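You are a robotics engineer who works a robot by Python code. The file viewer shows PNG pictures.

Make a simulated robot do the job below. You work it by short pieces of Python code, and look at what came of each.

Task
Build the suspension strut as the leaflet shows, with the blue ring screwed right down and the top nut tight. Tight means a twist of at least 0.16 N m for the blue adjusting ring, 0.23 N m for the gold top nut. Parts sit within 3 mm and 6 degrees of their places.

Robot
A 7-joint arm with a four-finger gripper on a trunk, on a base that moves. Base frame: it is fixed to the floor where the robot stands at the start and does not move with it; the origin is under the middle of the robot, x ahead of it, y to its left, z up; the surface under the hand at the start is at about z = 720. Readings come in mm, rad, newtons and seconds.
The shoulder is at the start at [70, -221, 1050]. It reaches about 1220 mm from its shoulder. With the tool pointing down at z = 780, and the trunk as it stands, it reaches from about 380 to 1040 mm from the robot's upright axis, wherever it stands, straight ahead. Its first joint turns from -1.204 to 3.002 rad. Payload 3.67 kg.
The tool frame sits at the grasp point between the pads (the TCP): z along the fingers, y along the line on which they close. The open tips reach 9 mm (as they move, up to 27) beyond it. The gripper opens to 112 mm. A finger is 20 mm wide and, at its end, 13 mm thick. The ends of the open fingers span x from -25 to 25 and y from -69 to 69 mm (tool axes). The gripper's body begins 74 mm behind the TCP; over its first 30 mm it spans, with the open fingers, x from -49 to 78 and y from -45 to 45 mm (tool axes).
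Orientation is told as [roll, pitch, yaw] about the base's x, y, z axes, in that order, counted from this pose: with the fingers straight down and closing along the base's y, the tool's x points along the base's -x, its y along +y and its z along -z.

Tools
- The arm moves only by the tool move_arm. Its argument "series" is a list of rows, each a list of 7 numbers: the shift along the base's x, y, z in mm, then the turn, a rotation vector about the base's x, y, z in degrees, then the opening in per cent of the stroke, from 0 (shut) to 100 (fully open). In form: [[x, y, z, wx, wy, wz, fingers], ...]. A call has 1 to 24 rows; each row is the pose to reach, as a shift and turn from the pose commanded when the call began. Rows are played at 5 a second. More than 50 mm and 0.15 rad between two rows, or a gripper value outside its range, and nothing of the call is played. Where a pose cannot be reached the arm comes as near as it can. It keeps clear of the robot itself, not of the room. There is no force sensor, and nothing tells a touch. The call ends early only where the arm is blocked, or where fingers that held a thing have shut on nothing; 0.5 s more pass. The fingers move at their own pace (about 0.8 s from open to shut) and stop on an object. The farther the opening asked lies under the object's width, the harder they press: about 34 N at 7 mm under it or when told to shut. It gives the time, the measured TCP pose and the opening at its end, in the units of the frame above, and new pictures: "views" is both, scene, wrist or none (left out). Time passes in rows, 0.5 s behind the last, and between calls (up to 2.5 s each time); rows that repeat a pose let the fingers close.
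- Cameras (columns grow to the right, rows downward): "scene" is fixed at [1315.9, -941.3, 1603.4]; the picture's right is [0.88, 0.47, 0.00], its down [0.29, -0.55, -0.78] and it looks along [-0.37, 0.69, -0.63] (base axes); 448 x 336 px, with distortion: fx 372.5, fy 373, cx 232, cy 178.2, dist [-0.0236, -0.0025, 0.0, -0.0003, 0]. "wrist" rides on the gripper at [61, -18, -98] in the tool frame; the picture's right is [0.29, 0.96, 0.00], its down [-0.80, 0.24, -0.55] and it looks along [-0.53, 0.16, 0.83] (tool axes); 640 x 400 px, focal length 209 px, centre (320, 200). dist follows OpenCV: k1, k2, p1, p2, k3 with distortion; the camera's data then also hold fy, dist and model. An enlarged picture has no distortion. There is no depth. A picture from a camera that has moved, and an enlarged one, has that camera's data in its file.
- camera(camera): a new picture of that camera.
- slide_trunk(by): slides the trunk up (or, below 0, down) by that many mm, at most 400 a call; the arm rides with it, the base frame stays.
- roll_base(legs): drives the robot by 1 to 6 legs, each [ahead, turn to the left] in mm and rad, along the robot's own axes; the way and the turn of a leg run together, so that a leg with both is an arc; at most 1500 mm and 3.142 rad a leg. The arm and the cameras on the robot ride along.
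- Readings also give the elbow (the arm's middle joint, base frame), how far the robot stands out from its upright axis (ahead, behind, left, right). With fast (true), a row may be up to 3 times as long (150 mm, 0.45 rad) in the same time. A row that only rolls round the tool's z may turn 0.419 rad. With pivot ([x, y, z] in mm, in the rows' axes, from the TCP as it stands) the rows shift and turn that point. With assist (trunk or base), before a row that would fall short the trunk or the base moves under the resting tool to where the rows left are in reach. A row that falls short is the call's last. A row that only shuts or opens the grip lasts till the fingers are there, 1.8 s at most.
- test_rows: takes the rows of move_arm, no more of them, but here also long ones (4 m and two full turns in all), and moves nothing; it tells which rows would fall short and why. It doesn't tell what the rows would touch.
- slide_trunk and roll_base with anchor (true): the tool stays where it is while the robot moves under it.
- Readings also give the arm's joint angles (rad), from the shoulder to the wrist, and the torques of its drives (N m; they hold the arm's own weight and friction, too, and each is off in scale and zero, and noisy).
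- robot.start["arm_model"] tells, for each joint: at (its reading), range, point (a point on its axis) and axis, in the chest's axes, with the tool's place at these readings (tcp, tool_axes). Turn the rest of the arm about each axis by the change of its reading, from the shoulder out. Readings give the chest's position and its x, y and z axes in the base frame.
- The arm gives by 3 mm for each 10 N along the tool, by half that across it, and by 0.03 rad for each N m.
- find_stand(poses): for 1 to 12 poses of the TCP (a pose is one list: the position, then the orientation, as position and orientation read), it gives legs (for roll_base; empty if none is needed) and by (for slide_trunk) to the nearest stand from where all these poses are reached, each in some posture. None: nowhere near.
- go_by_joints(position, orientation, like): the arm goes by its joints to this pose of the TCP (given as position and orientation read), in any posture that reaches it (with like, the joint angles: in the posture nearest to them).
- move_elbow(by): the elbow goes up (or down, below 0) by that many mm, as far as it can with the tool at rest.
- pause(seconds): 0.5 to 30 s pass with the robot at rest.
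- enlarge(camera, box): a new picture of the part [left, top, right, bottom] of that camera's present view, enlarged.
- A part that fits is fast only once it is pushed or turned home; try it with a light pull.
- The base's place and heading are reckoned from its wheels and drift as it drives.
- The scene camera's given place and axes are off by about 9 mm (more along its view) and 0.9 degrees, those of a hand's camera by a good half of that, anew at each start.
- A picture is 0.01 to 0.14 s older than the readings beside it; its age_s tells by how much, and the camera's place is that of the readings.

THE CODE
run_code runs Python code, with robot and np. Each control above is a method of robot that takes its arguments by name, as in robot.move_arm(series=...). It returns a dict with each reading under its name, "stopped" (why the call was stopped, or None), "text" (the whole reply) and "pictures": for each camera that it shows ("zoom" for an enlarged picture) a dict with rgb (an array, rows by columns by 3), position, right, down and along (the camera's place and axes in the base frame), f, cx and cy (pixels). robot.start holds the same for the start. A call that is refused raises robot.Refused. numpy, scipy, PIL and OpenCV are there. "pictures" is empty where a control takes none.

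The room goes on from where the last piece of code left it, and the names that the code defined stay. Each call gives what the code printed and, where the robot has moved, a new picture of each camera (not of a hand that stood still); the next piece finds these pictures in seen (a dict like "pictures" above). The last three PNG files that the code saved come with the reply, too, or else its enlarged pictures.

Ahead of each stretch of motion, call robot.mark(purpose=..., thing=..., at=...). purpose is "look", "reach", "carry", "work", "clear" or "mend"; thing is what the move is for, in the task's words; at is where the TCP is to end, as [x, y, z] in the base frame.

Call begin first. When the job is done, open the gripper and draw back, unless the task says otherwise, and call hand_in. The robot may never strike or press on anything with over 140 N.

Request:
begin()

```text
The code runs in /workdir/runs/start0.
t: 0.0
position: [632.0, -166.6, 1146.9]
orientation: [0.002, 0.0, 0.0]
grip_width: 112.1
joint angles: [2.958, 0.112, 0.202, 1.885, -0.162, -1.105, 0.255]
joint torques: [21.05, -2.58, 2.85, -11.19, -0.2, -0.16, -0.08]
elbow: [199.8, -273.5, 1553.5]
trunk travel left (down, up): [-498.0, 342.0]
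robot x, y, heading: [-1.0, 1.9, -0.002]
stands out: [691.0, 280.0, 300.0, 343.0]
chest position: [-0.8, -1.3, 1050.0]
chest axes: [[1.0, 0.0, -0.0001], [0.0, 1.0, 0.0003], [0.0001, -0.0003, 1.0]]
at 0 s; pictures: scene, wrist
```

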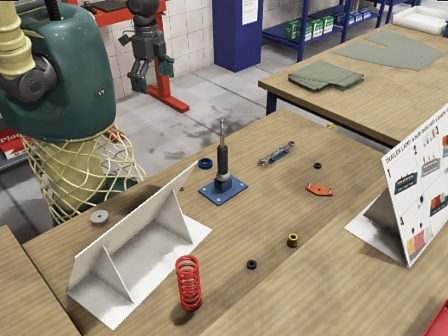

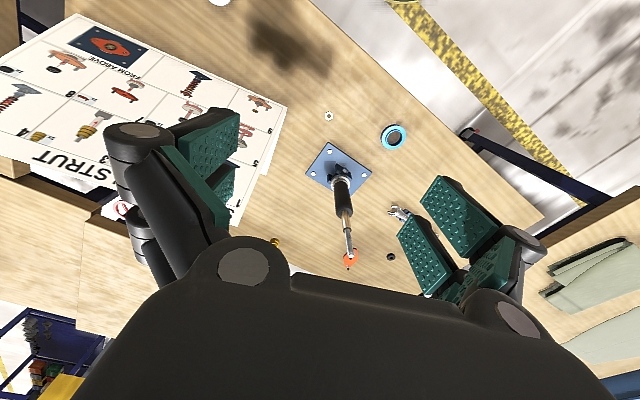

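```python
from PIL import Image
import cv2
print(robot.start.keys())
print(robot.start['text'])
print(robot.start['arm_model'])
for k,v in robot.start['pictures'].items(): print(k,{a:b for a,b in v.items() if a!='rgb'})
def zoom(cam,box,name=None,rot=0):
    r=robot.enlarge(camera=cam,box=box)
    p=r['pictures']['zoom']
    if name: Image.fromarray(p['rgb']).rotate(rot,expand=True).save(name)
    return p
z1=zoom('wrist',[0,10,300,210],'a.png',180)
print({a:b for a,b in z1.items() if a!='rgb'}, z1['rgb'].shape)
z2=zoom('scene',[170,100,350,235],'b.png')
z3=zoom('scene',[160,210,328,336],'c.png')
```

```text
dict_keys(['stopped', 'text', 't', 'position', 'orientation', 'grip_width', 'joint angles', 'joint torques', 'elbow', 'trunk travel left (down, up)', 'robot x, y, heading', 'stands out', 'chest position', 'chest axes', 'pictures', 'arm_model'])
t: 0.0
position: [632.0, -166.6, 1146.9]
orientation: [0.002, 0.0, 0.0]
grip_width: 112.1
joint angles: [2.958, 0.112, 0.202, 1.885, -0.162, -1.105, 0.255]
joint torques: [21.05, -2.58, 2.85, -11.19, -0.2, -0.16, -0.08]
elbow: [199.8, -273.5, 1553.5]
trunk travel left (down, up): [-498.0, 342.0]
robot x, y, heading: [-1.0, 1.9, -0.002]
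stands out: [691.0, 280.0, 300.0, 343.0]
chest position: [-0.8, -1.3, 1050.0]
chest axes: [[1.0, 0.0, -0.0001], [0.0, 1.0, 0.0003], [0.0001, -0.0003, 1.0]]
{'at': [2.95868, 0.11257, 0.20263, 1.88478, -0.16284, -1.10392, 0.25464], 'range': [[-1.15192, 2.96706], [-0.40143, 2.56563], [-2.56563, 2.56563], [0.03491, 2.51327], [-2.86234, 2.86234], [-2.00713, 2.00713], [-3.00197, 3.00197]], 'point': [[69.9, -135.9, 0.1], [69.9, -221.2, 0.2], [98.0, -238.6, 152.6], [199.1, -272.1, 502.6], [349.1, -239.2, 465.7], [631.2, -165.8, 318.8], [631.2, -165.8, 263.8]], 'axis': [[0.0, -1.0, 0.0003], [0.9834, -0.0001, -0.1817], [0.1805, -0.112, 0.9772], [-0.178, 0.9734, 0.1444], [0.8643, 0.2248, -0.45], [0.2519, -0.9678, 0.0004], [0.0001, -0.0003, -1.0]], 'slides': [False, False, False, False, False, False, False], 'tcp': [631.2, -165.9, 97.3], 'tool_axes': [[-1.0, 0.0001, -0.0001], [0.0001, 1.0, -0.0003], [0.0001, -0.0003, -1.0]]}
scene {'position': array([1315.9, -941.3, 1603.4]), 'right': array([0.8834, 0.4686, 0.    ]), 'down': array([ 0.2936, -0.5535, -0.7794]), 'along': array([-0.3652,  0.6885, -0.6266]), 'f': 372.5, 'cx': 232.0, 'cy': 178.2, 'fy': 373.0, 'dist': array([-0.0236, -0.0025,  0.    , -0.0003,  0.    ]), 'model': 'radial', 'age_s': 0.127}
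wrist {'position': array([ 569.6, -185.4, 1244.4]), 'right': array([-0.2873,  0.9578,  0.0014]), 'down': array([0.7967, 0.2382, 0.5555]), 'along': array([ 0.5317,  0.1607, -0.8315]), 'f': 209.0, 'cx': 320.0, 'cy': 200.0, 'age_s': 0.105}
{'position': array([ 569.6, -185.4, 1244.4]), 'right': array([-0.2873,  0.9578,  0.0014]), 'down': array([0.7967, 0.2382, 0.5555]), 'along': array([ 0.5317,  0.1607, -0.8315]), 'f': 417.9, 'cx': 640.0, 'cy': 380.0, 'age_s': 0.105} (400, 640, 3)
at 0 s; pictures: a.png, b.png, c.png
```

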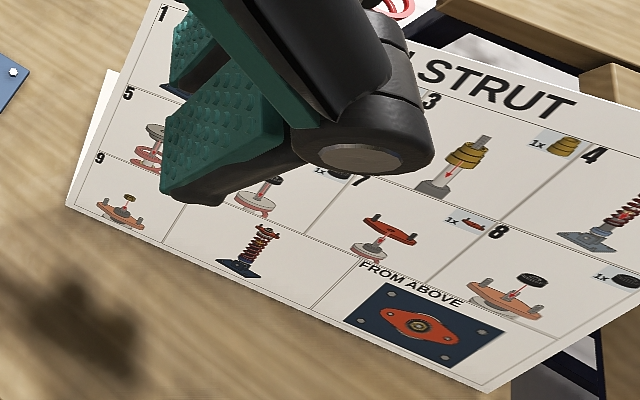

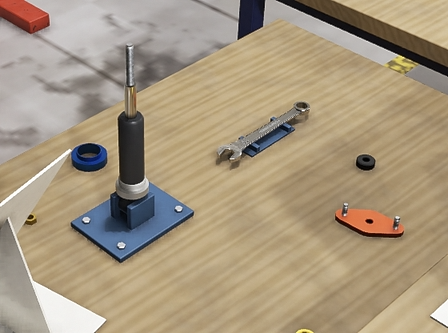

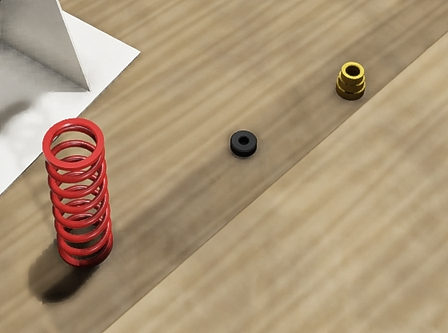

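```python
z=zoom('wrist',[0,70,130,160],'a.png',180)
z=zoom('wrist',[0,15,150,110],'b.png',180)
z=zoom('wrist',[140,50,290,145],'c.png',180)
```

```text
at 0 s; pictures: a.png, b.png, c.png
```

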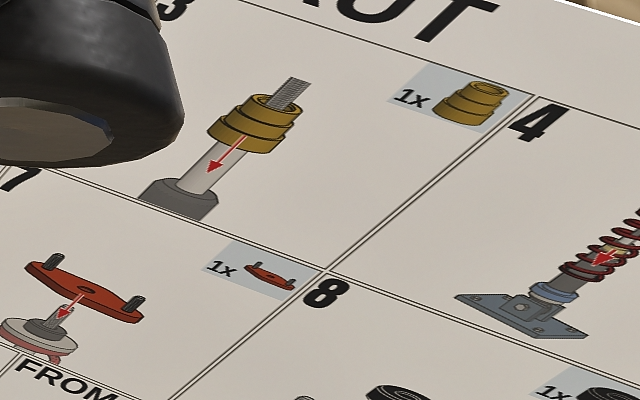

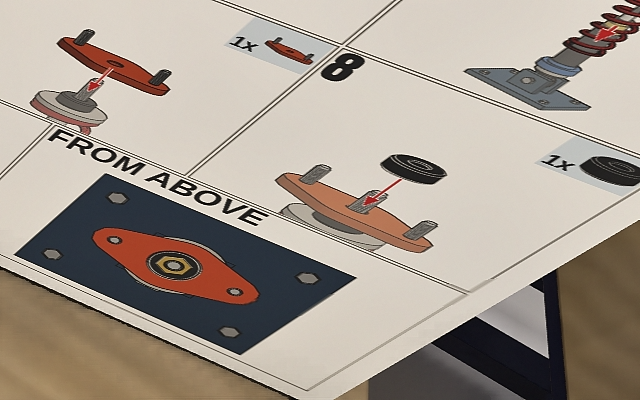

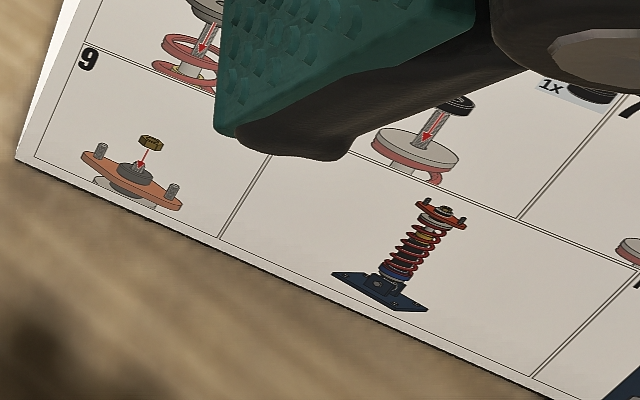

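```python
z=zoom('wrist',[290,100,430,190],'a.png',0)
z=zoom('wrist',[290,190,430,280],'b.png',0)
z=zoom('scene',[60,150,240,285],'c.png',0)
```

```text
at 0 s; pictures: a.png, b.png, c.png
```

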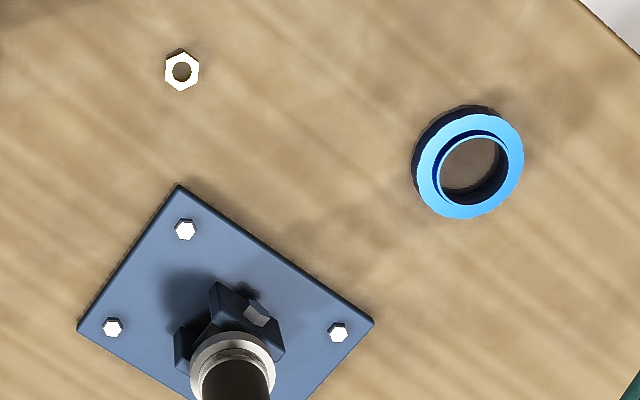

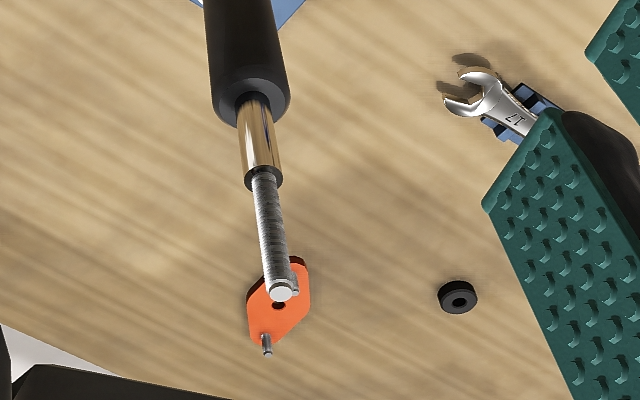

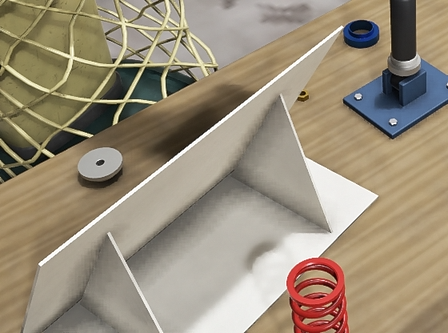

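```python
def ray(p,u,v):
    x=(u-p['cx'])/p['f']; y=(v-p['cy'])/p.get('fy',p['f'])
    if 'dist' in p and p['dist'] is not None:
        q=cv2.undistortPoints(np.array([[[x,y]]],float),np.eye(3),np.array(p['dist']))[0,0]; x,y=q
    d=x*np.array(p['right'])+y*np.array(p['down'])+np.array(p['along'])
    return np.array(p['position'],float),d/np.linalg.norm(d)
def onz(p,u,v,z):
    o,d=ray(p,u,v); return o+d*(z-o[2])/d[2]
def proj(p,X):
    X=np.array(X,float)-p['position']
    z=X@p['along']
    return np.stack([p['cx']+p['f']*(X@p['right'])/z, p['cy']+p.get('fy',p['f'])*(X@p['down'])/z],-1)
def tri(rs):
    A=np.zeros((3,3));b=np.zeros(3)
    for o,d in rs:
        M=np.eye(3)-np.outer(d,d);A+=M;b+=M@o
    X=np.linalg.solve(A,b)
    return X,[round(float(np.linalg.norm(np.cross(X-o,d))),1) for o,d in rs]
np.set_printoptions(precision=2,suppress=True)
S0=robot.start['pictures']['scene'];W0=robot.start['pictures']['wrist']
for n,s,w in [('ring',(205.8,162),(393.5,137)),('nut',(182.5,188),(329,116)),('rodtop',(222,118),(351.3,255.3)),('mount',(318.3,188.8),(350.5,258.5)),('bush',(317,164.3),(391.3,257.6))]:
    print(n,tri([ray(S0,*s),ray(W0,*w)]),onz(S0,*s,730),onz(W0,*w,730))
for n,s in [('spring',(191.5,301)),('bush2',(251.3,265)),('bump',(292,243)),('seat',(100,217)),('spanner',(262,163)),('spanner2',(291,144)),('leaf a',(211,230)),('leaf b',(113,329)),('leaf c',(67,294))]:
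    print(n,onz(S0,*s,722))
```

```text
ring (array([671.92,  38.39, 739.18]), [9.3, 9.3]) [667.43  60.05 730.  ] [667.75  33.94 730.  ]
nut (array([ 672.52, -127.11,  733.23]), [9.2, 9.2]) [ 674.89 -115.71  730.  ] [ 666.72 -133.6   730.  ]
rodtop (array([ 807.54,  -57.53, 1018.1 ]), [6.4, 6.4]) [554.82 393.58 730.  ] [1095.4   90.6  730. ]
mount (array([1111.87,   96.38,  735.51]), [5.2, 5.2]) [1111.45  110.74  730.  ] [1112.14   94.06  730.  ]
bush (array([1063.04,  234.2 ,  737.21]), [4.8, 4.8]) [1061.16  251.82  730.  ] [1065.28  234.28  730.  ]
spring [ 952.39 -487.91  722.  ]
bush2 [1042.25 -304.6   722.  ]
bump [1117.45 -169.06  722.  ]
seat [ 508.44 -363.35  722.  ]
spanner [862.48 168.26 722.  ]
spanner2 [915.61 350.59 722.  ]
leaf a [ 867.07 -239.47  722.  ]
leaf b [ 821.19 -649.26  722.  ]
leaf c [ 639.98 -630.9   722.  ]
at 0 s; pictures: none, as the robot has not moved
```

```python
g1=zoom('scene',[110,35,190,95],'a.png',0)
g2=zoom('wrist',[370,160,590,320],'b.png',0)
g3=zoom('wrist',[90,95,310,255],'c.png',0)
```

```text
at 0 s; pictures: a.png, b.png, c.png
```

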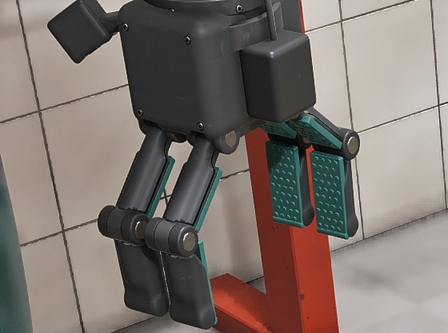

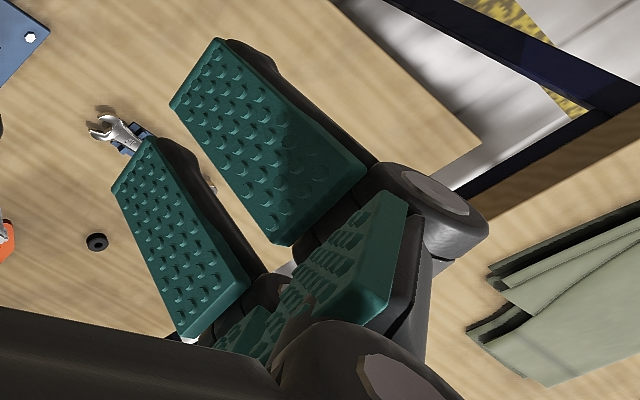

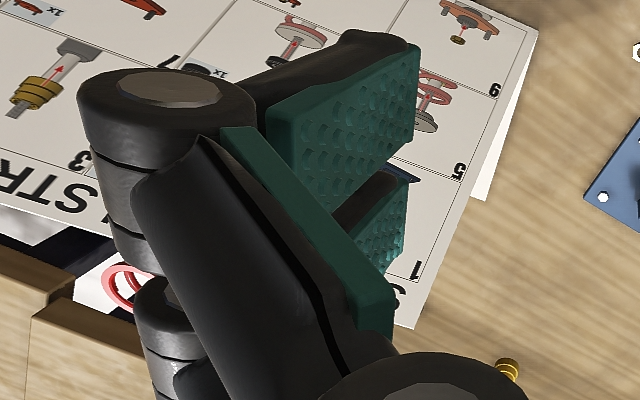

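```python
import time,pickle
from scipy.spatial.transform import Rotation as Rot
def mosaic(cam,s=6,region=None):
    Wd,Ht=(640,400) if cam=='wrist' else (448,336)
    f0,cx0,cy0=(209.,320.,200.) if cam=='wrist' else (372.5,232.,178.2)
    if region is None: region=[0,0,Wd,Ht]
    w,h=Wd/s,Ht/s
    nx=max(1,int(np.ceil((region[2]-region[0]-w)/(w*0.93)))+1); ny=max(1,int(np.ceil((region[3]-region[1]-h)/(h*0.93)))+1)
    out=np.zeros((int(Ht*s),int(Wd*s),3),np.uint8)
    for y in np.linspace(region[1],max(region[1],region[3]-h),ny):
        for x in np.linspace(region[0],max(region[0],region[2]-w),nx):
            x=min(x,Wd-w);y=min(y,Ht-h)
            p=zoom(cam,[x,y,x+w,y+h])
            k=f0*s/p['f']
            M=np.array([[k,0,cx0*s-k*p['cx']+0.5*k-0.5],[0,k,cy0*s-k*p['cy']+0.5*k-0.5]])
            im=cv2.warpAffine(p['rgb'],M,(out.shape[1],out.shape[0]),flags=cv2.INTER_CUBIC)
            m=cv2.warpAffine(np.pad(np.ones((p['rgb'].shape[0]-4,p['rgb'].shape[1]-4),np.uint8),2),M,(out.shape[1],out.shape[0]),flags=cv2.INTER_NEAREST)>0
            out[m]=im[m]
    return dict(rgb=out,position=p['position'],right=p['right'],down=p['down'],along=p['along'],f=f0*s,cx=cx0*s,cy=cy0*s,cam=cam)
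t=time.time()
p=zoom('scene',[185,110,185+448/6,110+56]);print({a:b for a,b in p.items() if a!='rgb'},time.time()-t)
MS0=mosaic('scene',6);print(time.time()-t)
MW0=mosaic('wrist',6);print(time.time()-t)
from PIL import ImageDraw
def crop(p,c,half,name,k=None,pts=None,grid=True,lines=None):
    if np.isscalar(half): half=(half,half)
    x0,y0=int(c[0]-half[0]),int(c[1]-half[1])
    im=Image.fromarray(p['rgb']).crop((x0,y0,x0+2*half[0],y0+2*half[1]))
    if k is None: k=900/(2*max(half))
    im=im.resize((int(im.width*k),int(im.height*k)),Image.BICUBIC)
    d=ImageDraw.Draw(im)
    if grid:
        st=[s for s in (10,20,50,100,200,500) if s*k>=60][0]
        for x in range((x0//st+1)*st,x0+2*half[0],st):
            d.line([((x-x0)*k,0),((x-x0)*k,8)],fill=(255,0,255));d.text(((x-x0)*k+2,8),str(x),fill=(255,0,255))
        for y in range((y0//st+1)*st,y0+2*half[1],st):
            d.line([(0,(y-y0)*k),(8,(y-y0)*k)],fill=(255,0,255));d.text((10,(y-y0)*k-5),str(y),fill=(255,0,255))
    if pts is not None:
        for q in np.array(pts).reshape(-1,2):
            x,y=(q[0]-x0)*k,(q[1]-y0)*k
            d.ellipse([x-1.2,y-1.2,x+1.2,y+1.2],fill=(0,255,0))
    if name: im.save(name); print(name,'origin',x0,y0,'k',k)
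    return im
crop(MS0,(1340,960),(220,290),'a.png',k=2)
crop(MW0,(2080,1200),(300,450),'b.png',k=1.3)
```

```text
{'position': array([1315.9, -941.3, 1603.4]), 'right': array([0.88, 0.47, 0.  ]), 'down': array([ 0.29, -0.55, -0.78]), 'along': array([-0.37,  0.69, -0.63]), 'f': 2211.8, 'cx': 281.1, 'cy': 404.9, 'age_s': 0.127} 0.7740499973297119
28.756780862808228
62.50839018821716
a.png origin 1120 670 k 2
b.png origin 1780 750 k 1.3
at 0 s; pictures: a.png, b.png
```

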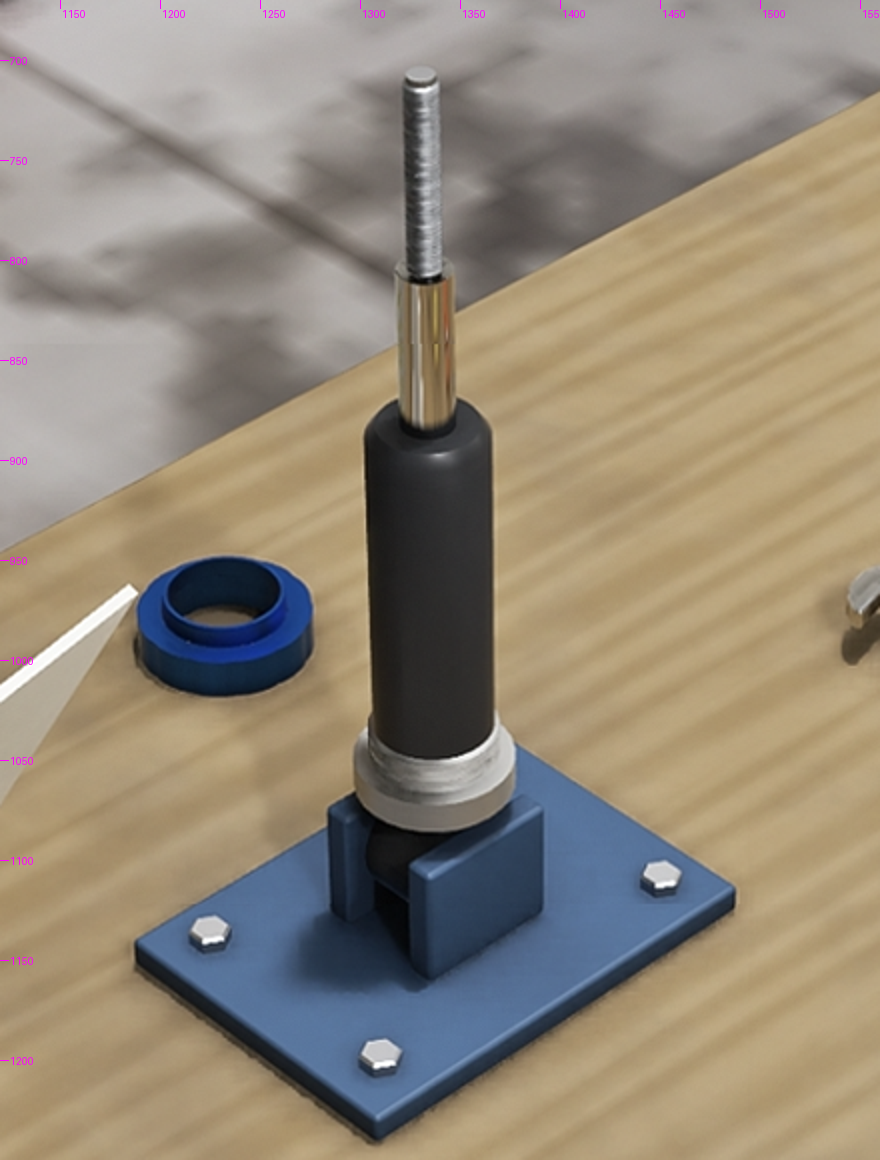

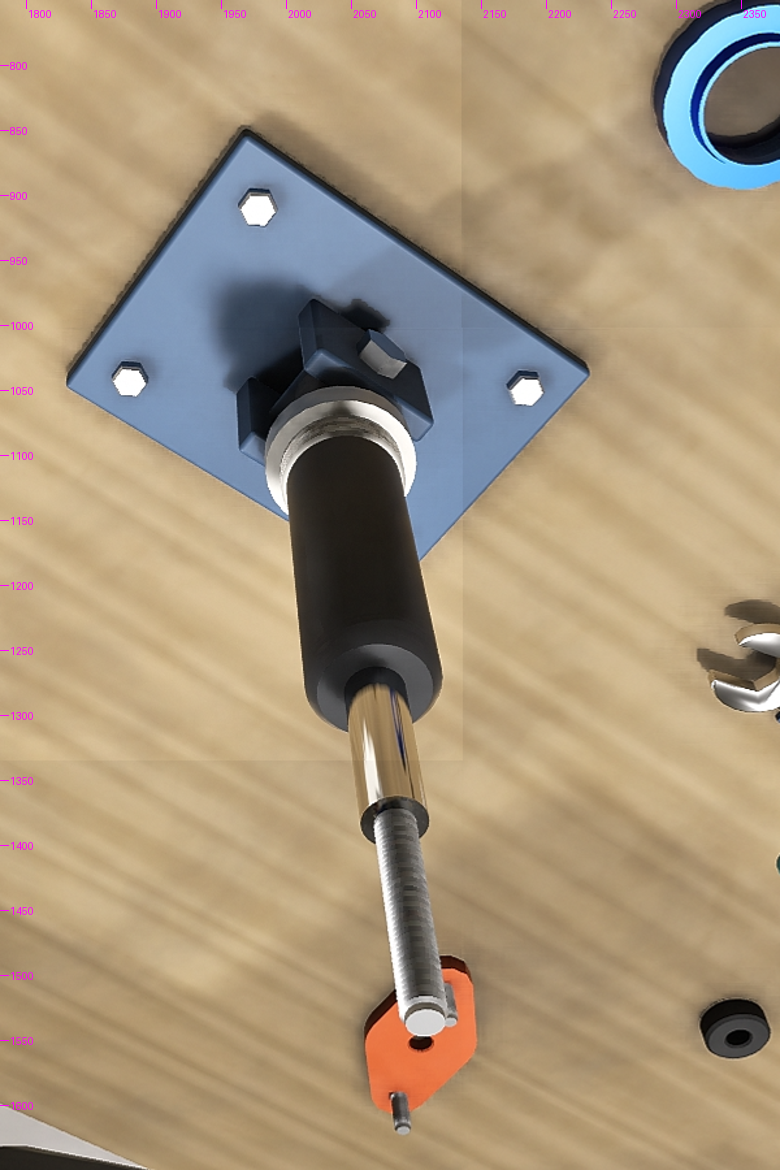

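```python
def sheet(items,name,half=60,k=2.5,cols=3):
    ims=[crop(p,c,half,None,k=k) for p,c in items]
    w,h=ims[0].size; rows=(len(ims)+cols-1)//cols
    S=Image.new('RGB',(w*cols,h*rows))
    for i,im in enumerate(ims): S.paste(im,((i%cols)*w,(i//cols)*h))
    S.save(name)
    def back(x,y):
        i=int(y//h)*cols+int(x//w); c=items[i][1]
        return (int(c[0]-half)+(x%w)/k,int(c[1]-half)+(y%h)/k)
    return back
bS=sheet([(MS0,c) for c in [(1095,1130),(1912,1135),(1905,990),(1752,1440),(1508,1590),(595,1300),(1575,970),(1750,865),(1130,1570)]],'a.png')
bW=sheet([(MW0,c) for c in [(1975,696),(2100,1560),(2345,1540),(1650,1460),(2360,1265),(1320,30),(1720,640),(1420,1370),(2362,820)]],'b.png')
crop(MS0,(910,400),(200,200),'c.png',k=2.5)
```

```text
c.png origin 710 200 k 2.5
at 0 s; pictures: a.png, b.png, c.png
```

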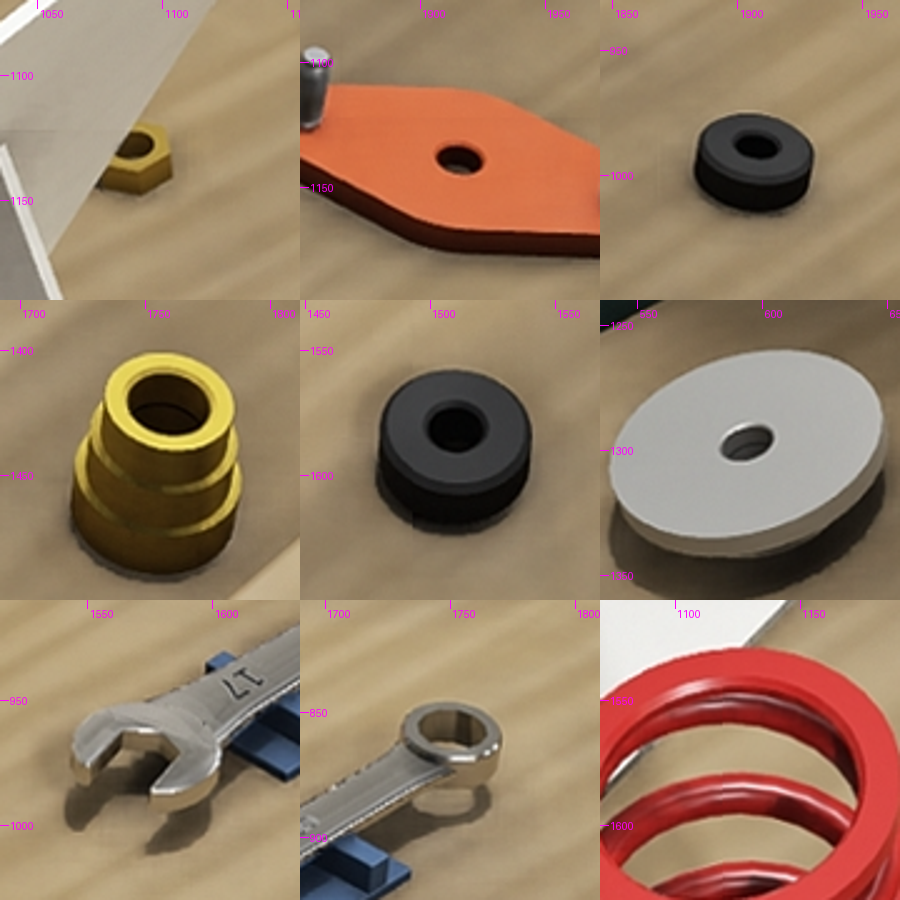

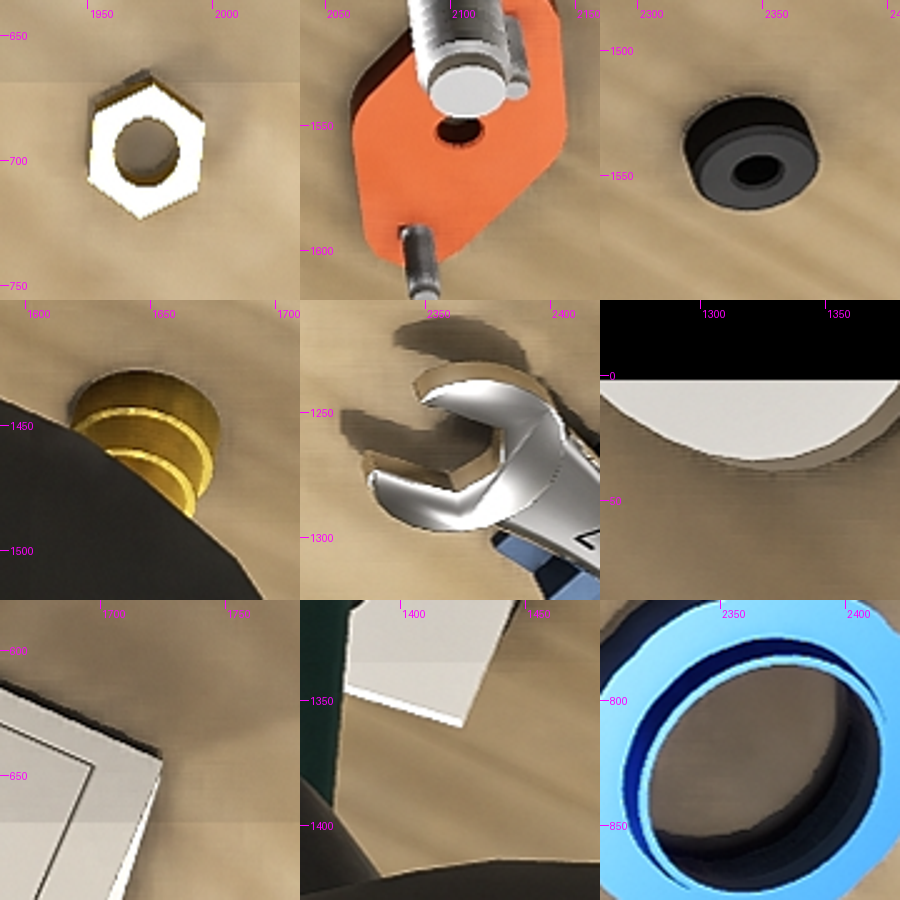

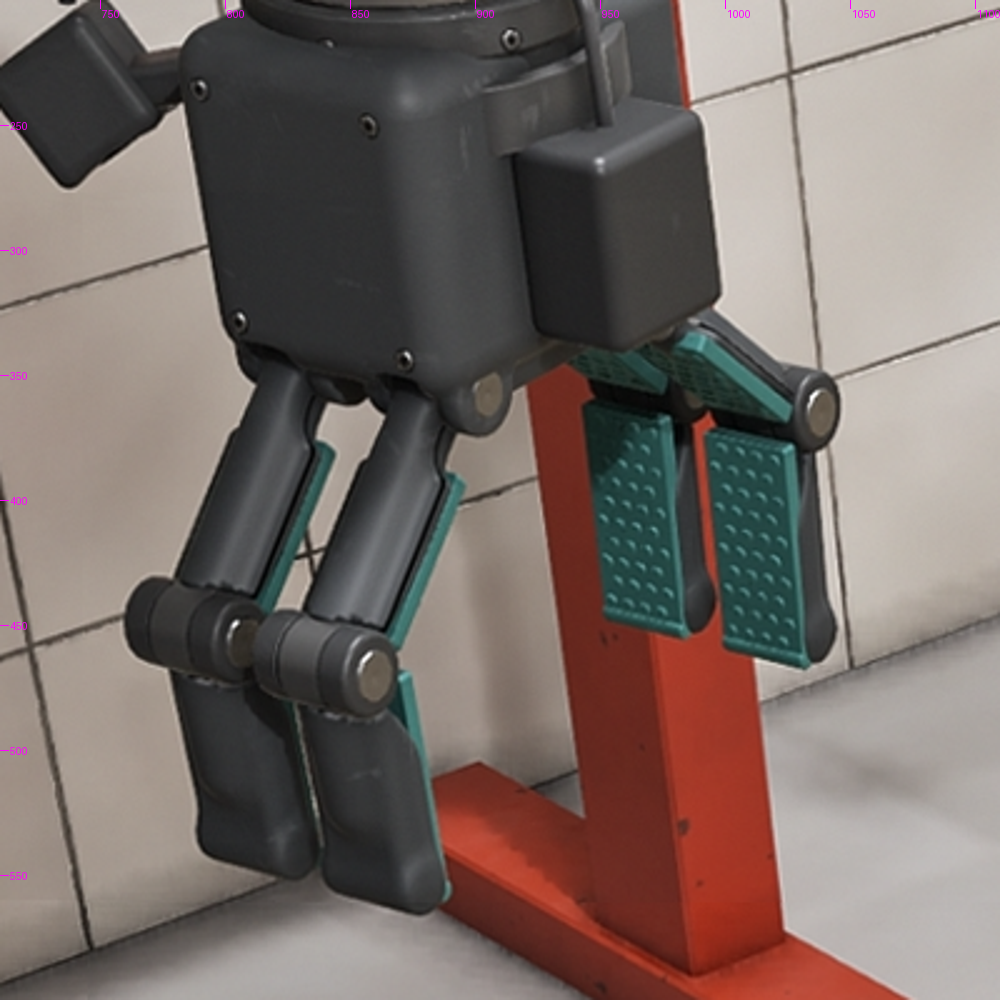

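```python
crop(MW0,(2720,1420),(400,400),'a.png',k=1.25)
crop(MW0,(1250,930),(300,330),'b.png',k=1.5)
crop(MS0,(840,1480),(560,560),'c.png',k=0.9)
```

```text
a.png origin 2320 1020 k 1.25
b.png origin 950 600 k 1.5
c.png origin 280 920 k 0.9
at 0 s; pictures: a.png, b.png, c.png
```

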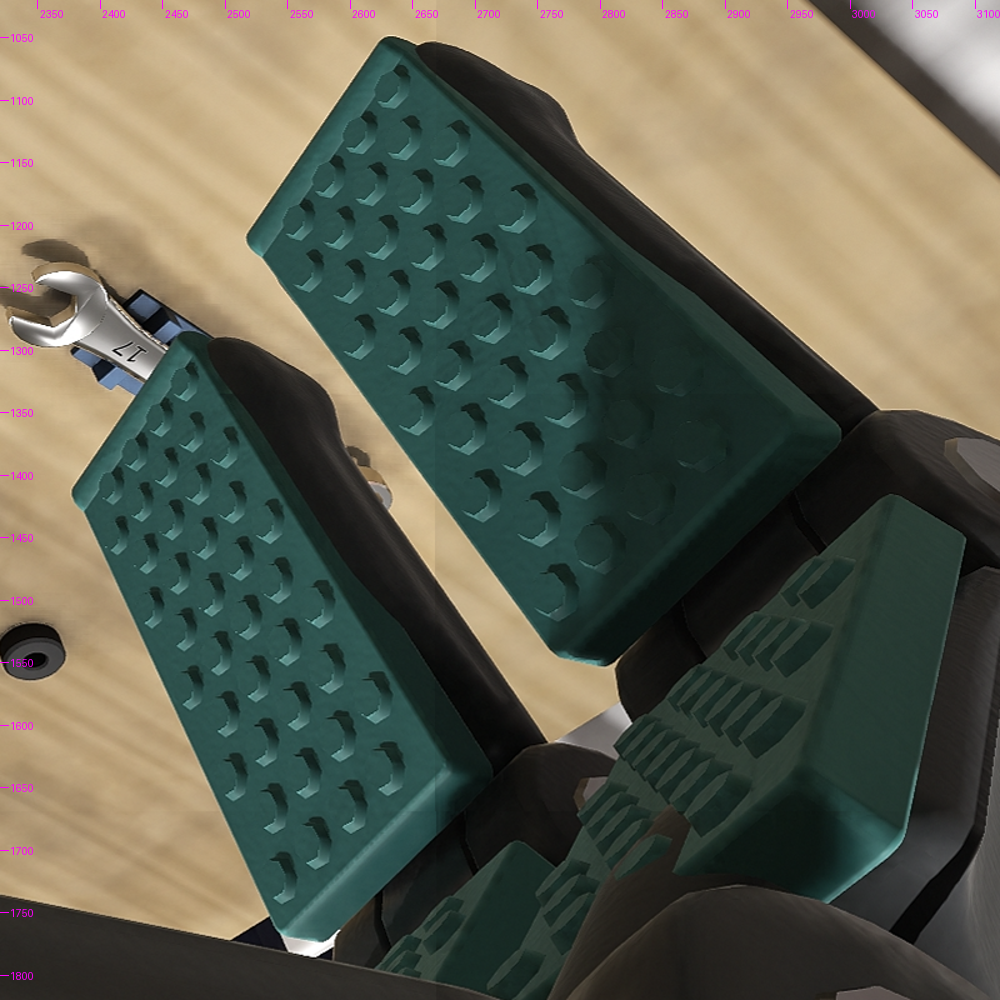

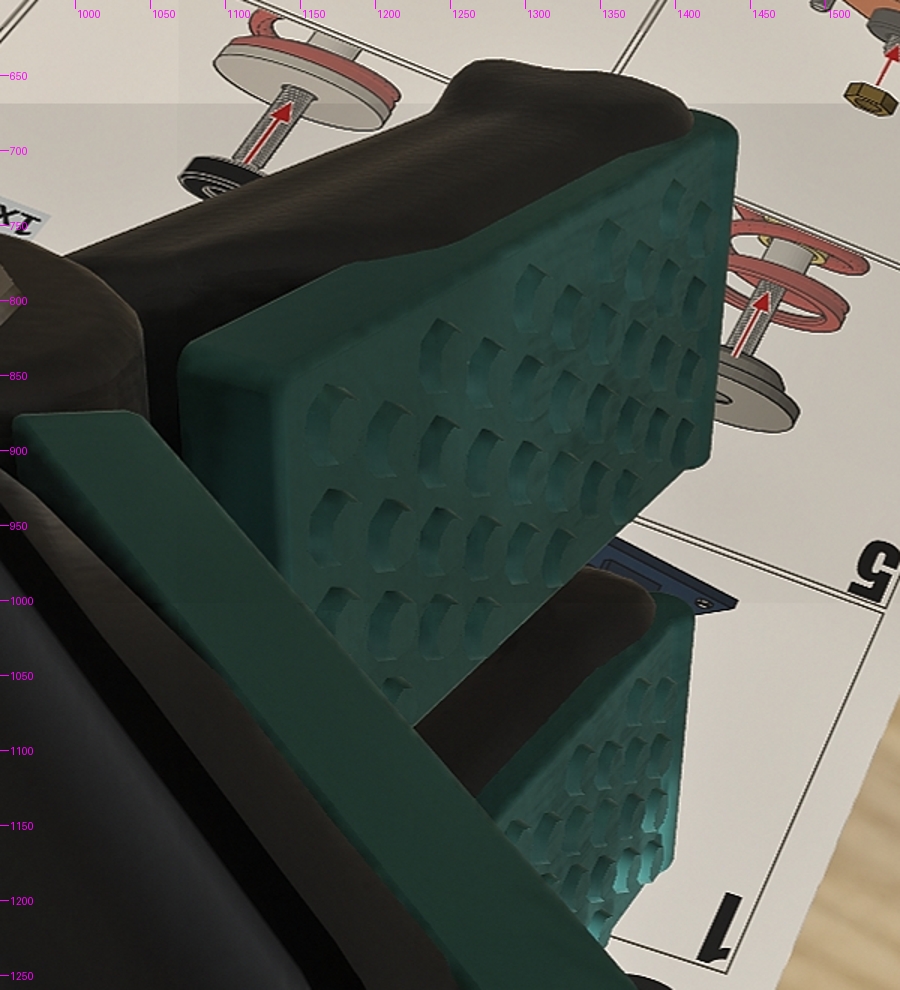

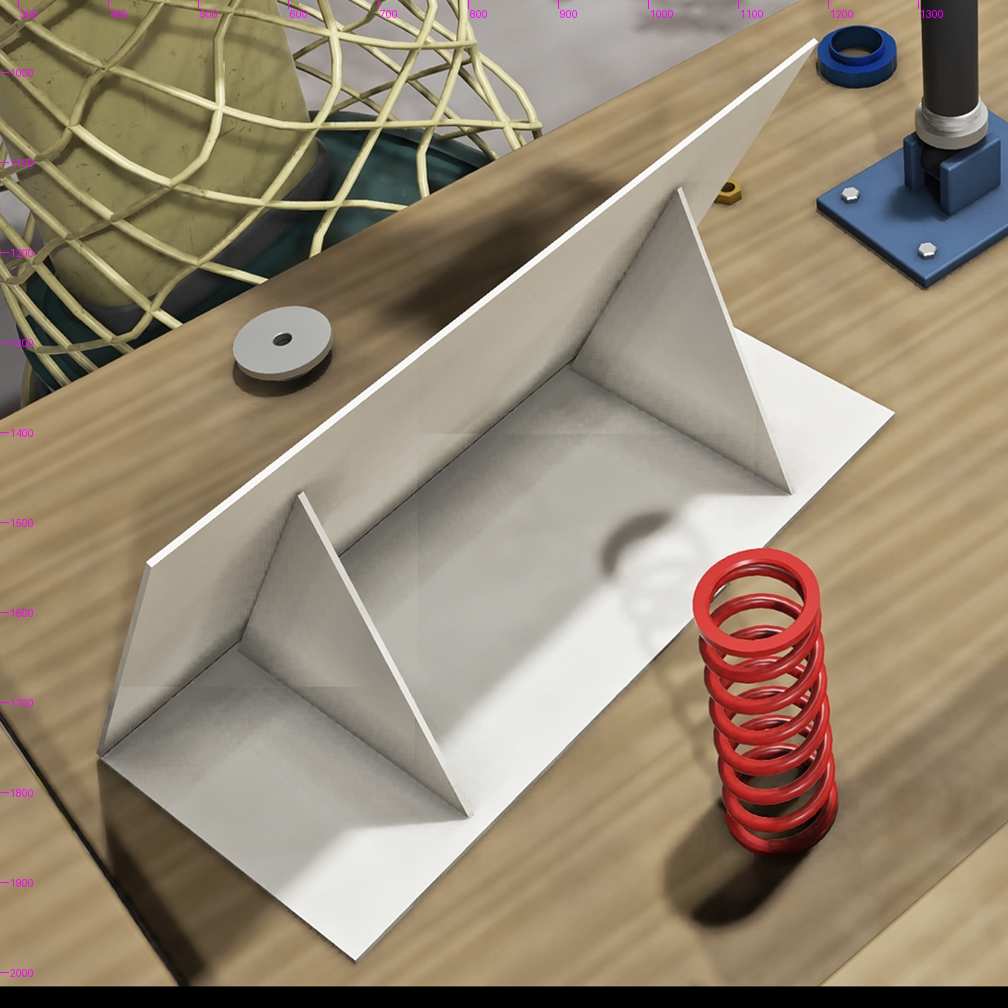

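```python
from scipy.optimize import least_squares
R0=np.diag([-1.,1,-1])
def Rof(rpy): return Rot.from_euler('xyz',rpy).as_matrix()@R0
def rpy(R): return Rot.from_matrix(R@R0.T).as_euler('xyz')
def camR(p):
    M=np.array([p['right'],p['down'],p['along']]).T; U,_,V=np.linalg.svd(M); return U@V
MR=Rof([0.0015,0,0]).T@camR(MW0); MT=np.array([61.,-18,-98])
print(MR.T.round(4).tolist())
def toolpose(p):
    R=camR(p)@MR.T; return R,p['position']-R@MT
def meta(p): return {k:v for k,v in p.items() if k!='rgb'}
V={'S':meta(MS0),'W0':dict(meta(MW0),ep=0)}
OBS=[]   # (view, point, u, v, sigma)
TOBS=[]  # (cam, wrist view giving the tool pose, tool point, u,v, sigma)
def add(view,d,f=lambda x,y:(x,y),s=1.):
    for n,q in d.items(): OBS.append((view,n,*f(*q),s))
def cb(x0,y0,k): return lambda x,y:(x0+x/k,y0+y/k)
add('S',dict(rod=(421,74.5),b1=(210,929),b2=(380.5,1053),b3=(661,873),ring=(224,593),leafTL=(134,589)),cb(1120,670,2))
add('W0',dict(rod=(425,1021.5),b1=(257.5,209),b2=(129.5,382),b4=(526,391)),cb(1780,750,1.3))
add('S',dict(nut=(131,144),mount=(460,160),bush1=(757,146),bump=(169,403),bush2=(457,427),seat=(747,442),sp1=(153,793),sp2=(77,763)),bS)
add('W0',dict(nut=(147,152),mount=(460,131),bush1=(757,171),ring=(764,780),leafTL=(462,724),sp1=(372,473),sp2=(422,402)),bW)
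fa=cb(2320,1020,1.25);fb=cb(950,600,1.5);fc=cb(710,200,2.5)
# pad tip corners: (side, index 0..3 from +x to -x)
for i,q in enumerate([(384,36),(246,237),(183,331),(71,493)]): TOBS.append(('W','W0',(1,i),*fa(*q),4))
for i,q in enumerate([(739,125),(711,465),(695,606),(674,866)]): TOBS.append(('W','W0',(-1,i),*fb(*q),4))
for i,q in enumerate([(603,618),(686,638),(722,647),(808,668)]): TOBS.append(('S','W0',(1,i),*fc(*q),1.5))
CAL=dict(w=np.zeros(6),s=np.zeros(6),ep={0:np.zeros(3)},dv={})
def corr(p,c):
    R=camR(p); R2=R@Rot.from_rotvec(c[3:]).as_matrix()
    q=dict(p); q['position']=p['position']+R@c[:3]; q['right'],q['down'],q['along']=R2.T; return q
def moved(p,R,t):
    q=dict(p); q['position']=R@p['position']+t
    for a in('right','down','along'): q[a]=R@p[a]
    return q
def Rz(a): return Rot.from_rotvec([0,0,a]).as_matrix()
def BA0():
    names=sorted({o[1] for o in OBS if sum(q[1]==o[1] for q in OBS)>1})
    X0=[tri([ray(V[o[0]],o[2],o[3]) for o in OBS if o[1]==n])[0] for n in names]
    def res(x,show=False):
        w,s,g=x[:6],x[6:12],x[12:16];X=dict(zip(names,x[16:].reshape(-1,3)))
        C={k:corr(v,s if k=='S' else w) for k,v in V.items()}
        r=[w[:3]/3,w[3:]/0.006,s[:3]/7,s[3:]/0.01,(g-[25,5,56,9])/[.5,.7,.5,.5]]
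        for o in OBS:
            if o[1] in X:
                e=(proj(C[o[0]],X[o[1]])-o[2:4]);r.append(e/o[4])
                if show:print(o[0],o[1],e)
        for c,v,(sd,i),u,vv,sg in TOBS:
            R,t=toolpose(V[v]);P=t+R@np.array([[g[0],g[1],-g[1],-g[0]][i],sd*g[2],g[3]])
            e=(proj(C['S' if c=='S' else v],P)-(u,vv));r.append(e/sg)
            if show:print(c,sd,i,e)
        r.append([(X['b1'][2]-X['b2'][2])/0.1])
        return np.concatenate(r)
    x=least_squares(res,np.r_[np.zeros(12),25,5,56,9,np.ravel(X0)],x_scale='jac',loss='soft_l1').x
    res(x,True);print(x[:3],x[3:6]*57.3,x[6:9],x[9:12]*57.3,x[12:16])
    CAL['w'],CAL['s']=x[:6],x[6:12]
    return dict(zip(names,x[16:].reshape(-1,3)))
P=BA0()
for k,v in P.items():print(k,v)
```

```text
[[0.2873, 0.9578, 0.0], [-0.7967, 0.239, -0.5551], [-0.5317, 0.1595, 0.8318]]
S rod [ 0.12 -0.16]
S b1 [-0.49  0.43]
S b2 [-0.31  0.03]
S ring [-0.17  0.12]
S leafTL [-0.11  0.07]
W0 rod [-0.05 -0.08]
W0 b1 [0.27 0.29]
W0 b2 [0.07 0.25]
S nut [ 0.13 -0.05]
S mount [ 0.22 -0.31]
S bush1 [-0.19  0.32]
S sp1 [ 0.03 -0.03]
S sp2 [ 0.62 -0.73]
W0 nut [-0.05 -0.07]
W0 mount [-0.2  -0.31]
W0 bush1 [0.17 0.27]
W0 ring [0.07 0.11]
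W0 leafTL [0.04 0.06]
W0 sp1 [-0.02 -0.03]
W0 sp2 [-0.33 -0.56]
W 1 0 [ 2.43 -2.44]
W 1 1 [-1.14  2.46]
W 1 2 [-0.12 -0.96]
W 1 3 [-0.25 -0.1 ]
W -1 0 [-0.37  0.81]
W -1 1 [-1.47 -0.36]
W -1 2 [0.8  1.41]
W -1 3 [-0.21 -0.73]
S 1 0 [0.49 0.05]
S 1 1 [-0.52  0.  ]
S 1 2 [1.03 0.34]
S 1 3 [-0.54  0.05]
[-7.06  2.24  0.11] [ 0.08 -0.14 -0.38] [-6.07  3.62 -2.9 ] [-0.16 -0.41 -0.48] [24.92  4.91 55.76  9.02]
b1 [ 748.66 -115.05  742.61]
b2 [ 820.05 -137.54  742.61]
bush1 [1056.51  217.08  742.87]
leafTL [ 828.66 -255.96  986.13]
mount [1107.     83.39  738.01]
nut [ 669.69 -142.99  736.9 ]
ring [669.89  21.04 750.2 ]
rod [ 801.37  -72.56 1022.95]
sp1 [872.94 108.45 749.39]
sp2 [852.31 107.36 752.79]
at 0 s; pictures: none, as the robot has not moved
```

```python
CS=corr(MS0,CAL['s']);CW=corr(MW0,CAL['w'])
def circ(c,r,n=48,R=None):
    a=np.linspace(0,2*np.pi,n,endpoint=False);Q=np.stack([r*np.cos(a),r*np.sin(a),0*a],1)
    if R is not None: Q=Q@R.T
    return Q+np.array(c,float)
def onaxis(p,u,v,xy):
    o,d=ray(p,u,v);t=((np.array(xy)-o[:2])@d[:2])/(d[:2]@d[:2]);return o+t*d
ax=P['rod'][:2]
f=cb(1120,670,2)
for n,q in dict(shoulder=(425,267),bodytop=(428,421),chamf=(429,440),thread=(434,718),collar=(435,754),collarb=(435,780)).items(): print(n,onaxis(CS,*f(*q),ax))
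f=cb(280,920,0.9)
for n,q in dict(e1=(0,420),e2=(800,5),l1=(894,412),l2=(355,961),l3=(98,755)).items(): print(n,onz(CS,*f(*q),730))
print('leafTR',onz(CS,*f(148,563),986),'leafBL',onz(CW,*bW(162,760),730))
for n,q,z in [('bump',(169,403),760),('bush2',(457,427),740),('seat',(747,442),742)]: print(n,onz(CS,*bS(*q),z))
for z in (880,900,920): print('spring top',onz(CS,*f(757,599),z))
print('spring bot',onz(CS,*f(781,808),730))
pts=np.vstack([circ([*ax,z],r) for z,r in [(1023,4),(964,8),(920,13),(914,17.5),(798,19),(788,24),(778,24)]]+[circ(P['ring']+[0,0,dz],r) for dz,r in[(0,18.5),(0,20.5),(-7,28.5),(-21,28.5)]])
crop(CS,(1340,960),(220,290),'a.png',k=2,pts=proj(CS,pts))
crop(CW,(2200,1150),(300,450),'b.png',k=1.3,pts=proj(CW,pts))
Image.fromarray(MS0['rgb']).resize((1344,1008)).save('c.png')
```

```text
shoulder [801.47 -72.51 964.63]
bodytop [801.56 -72.46 915.32]
chamf [801.72 -72.36 909.05]
thread [801.78 -72.32 812.56]
collar [801.88 -72.27 799.36]
collarb [801.77 -72.33 789.72]
e1 [ 411.46 -515.18  730.  ]
e2 [592.85  63.36 730.  ]
l1 [ 867.65 -258.41  730.  ]
l2 [ 826.88 -669.19  730.  ]
l3 [ 638.94 -648.36  730.  ]
leafTR [ 786.76 -666.55  986.  ] leafBL [ 680.63 -239.16  730.  ]
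bump [1112.3  -190.43  760.  ]
bush2 [1040.25 -325.07  740.  ]
seat [ 519.23 -393.7   742.  ]
spring top [ 948.82 -503.05  880.  ]
spring top [ 958.89 -515.37  900.  ]
spring top [ 968.97 -527.69  920.  ]
spring bot [ 954.23 -510.04  730.  ]
a.png origin 1120 670 k 2
b.png origin 1900 700 k 1.3
at 0 s; pictures: a.png, b.png, c.png
```

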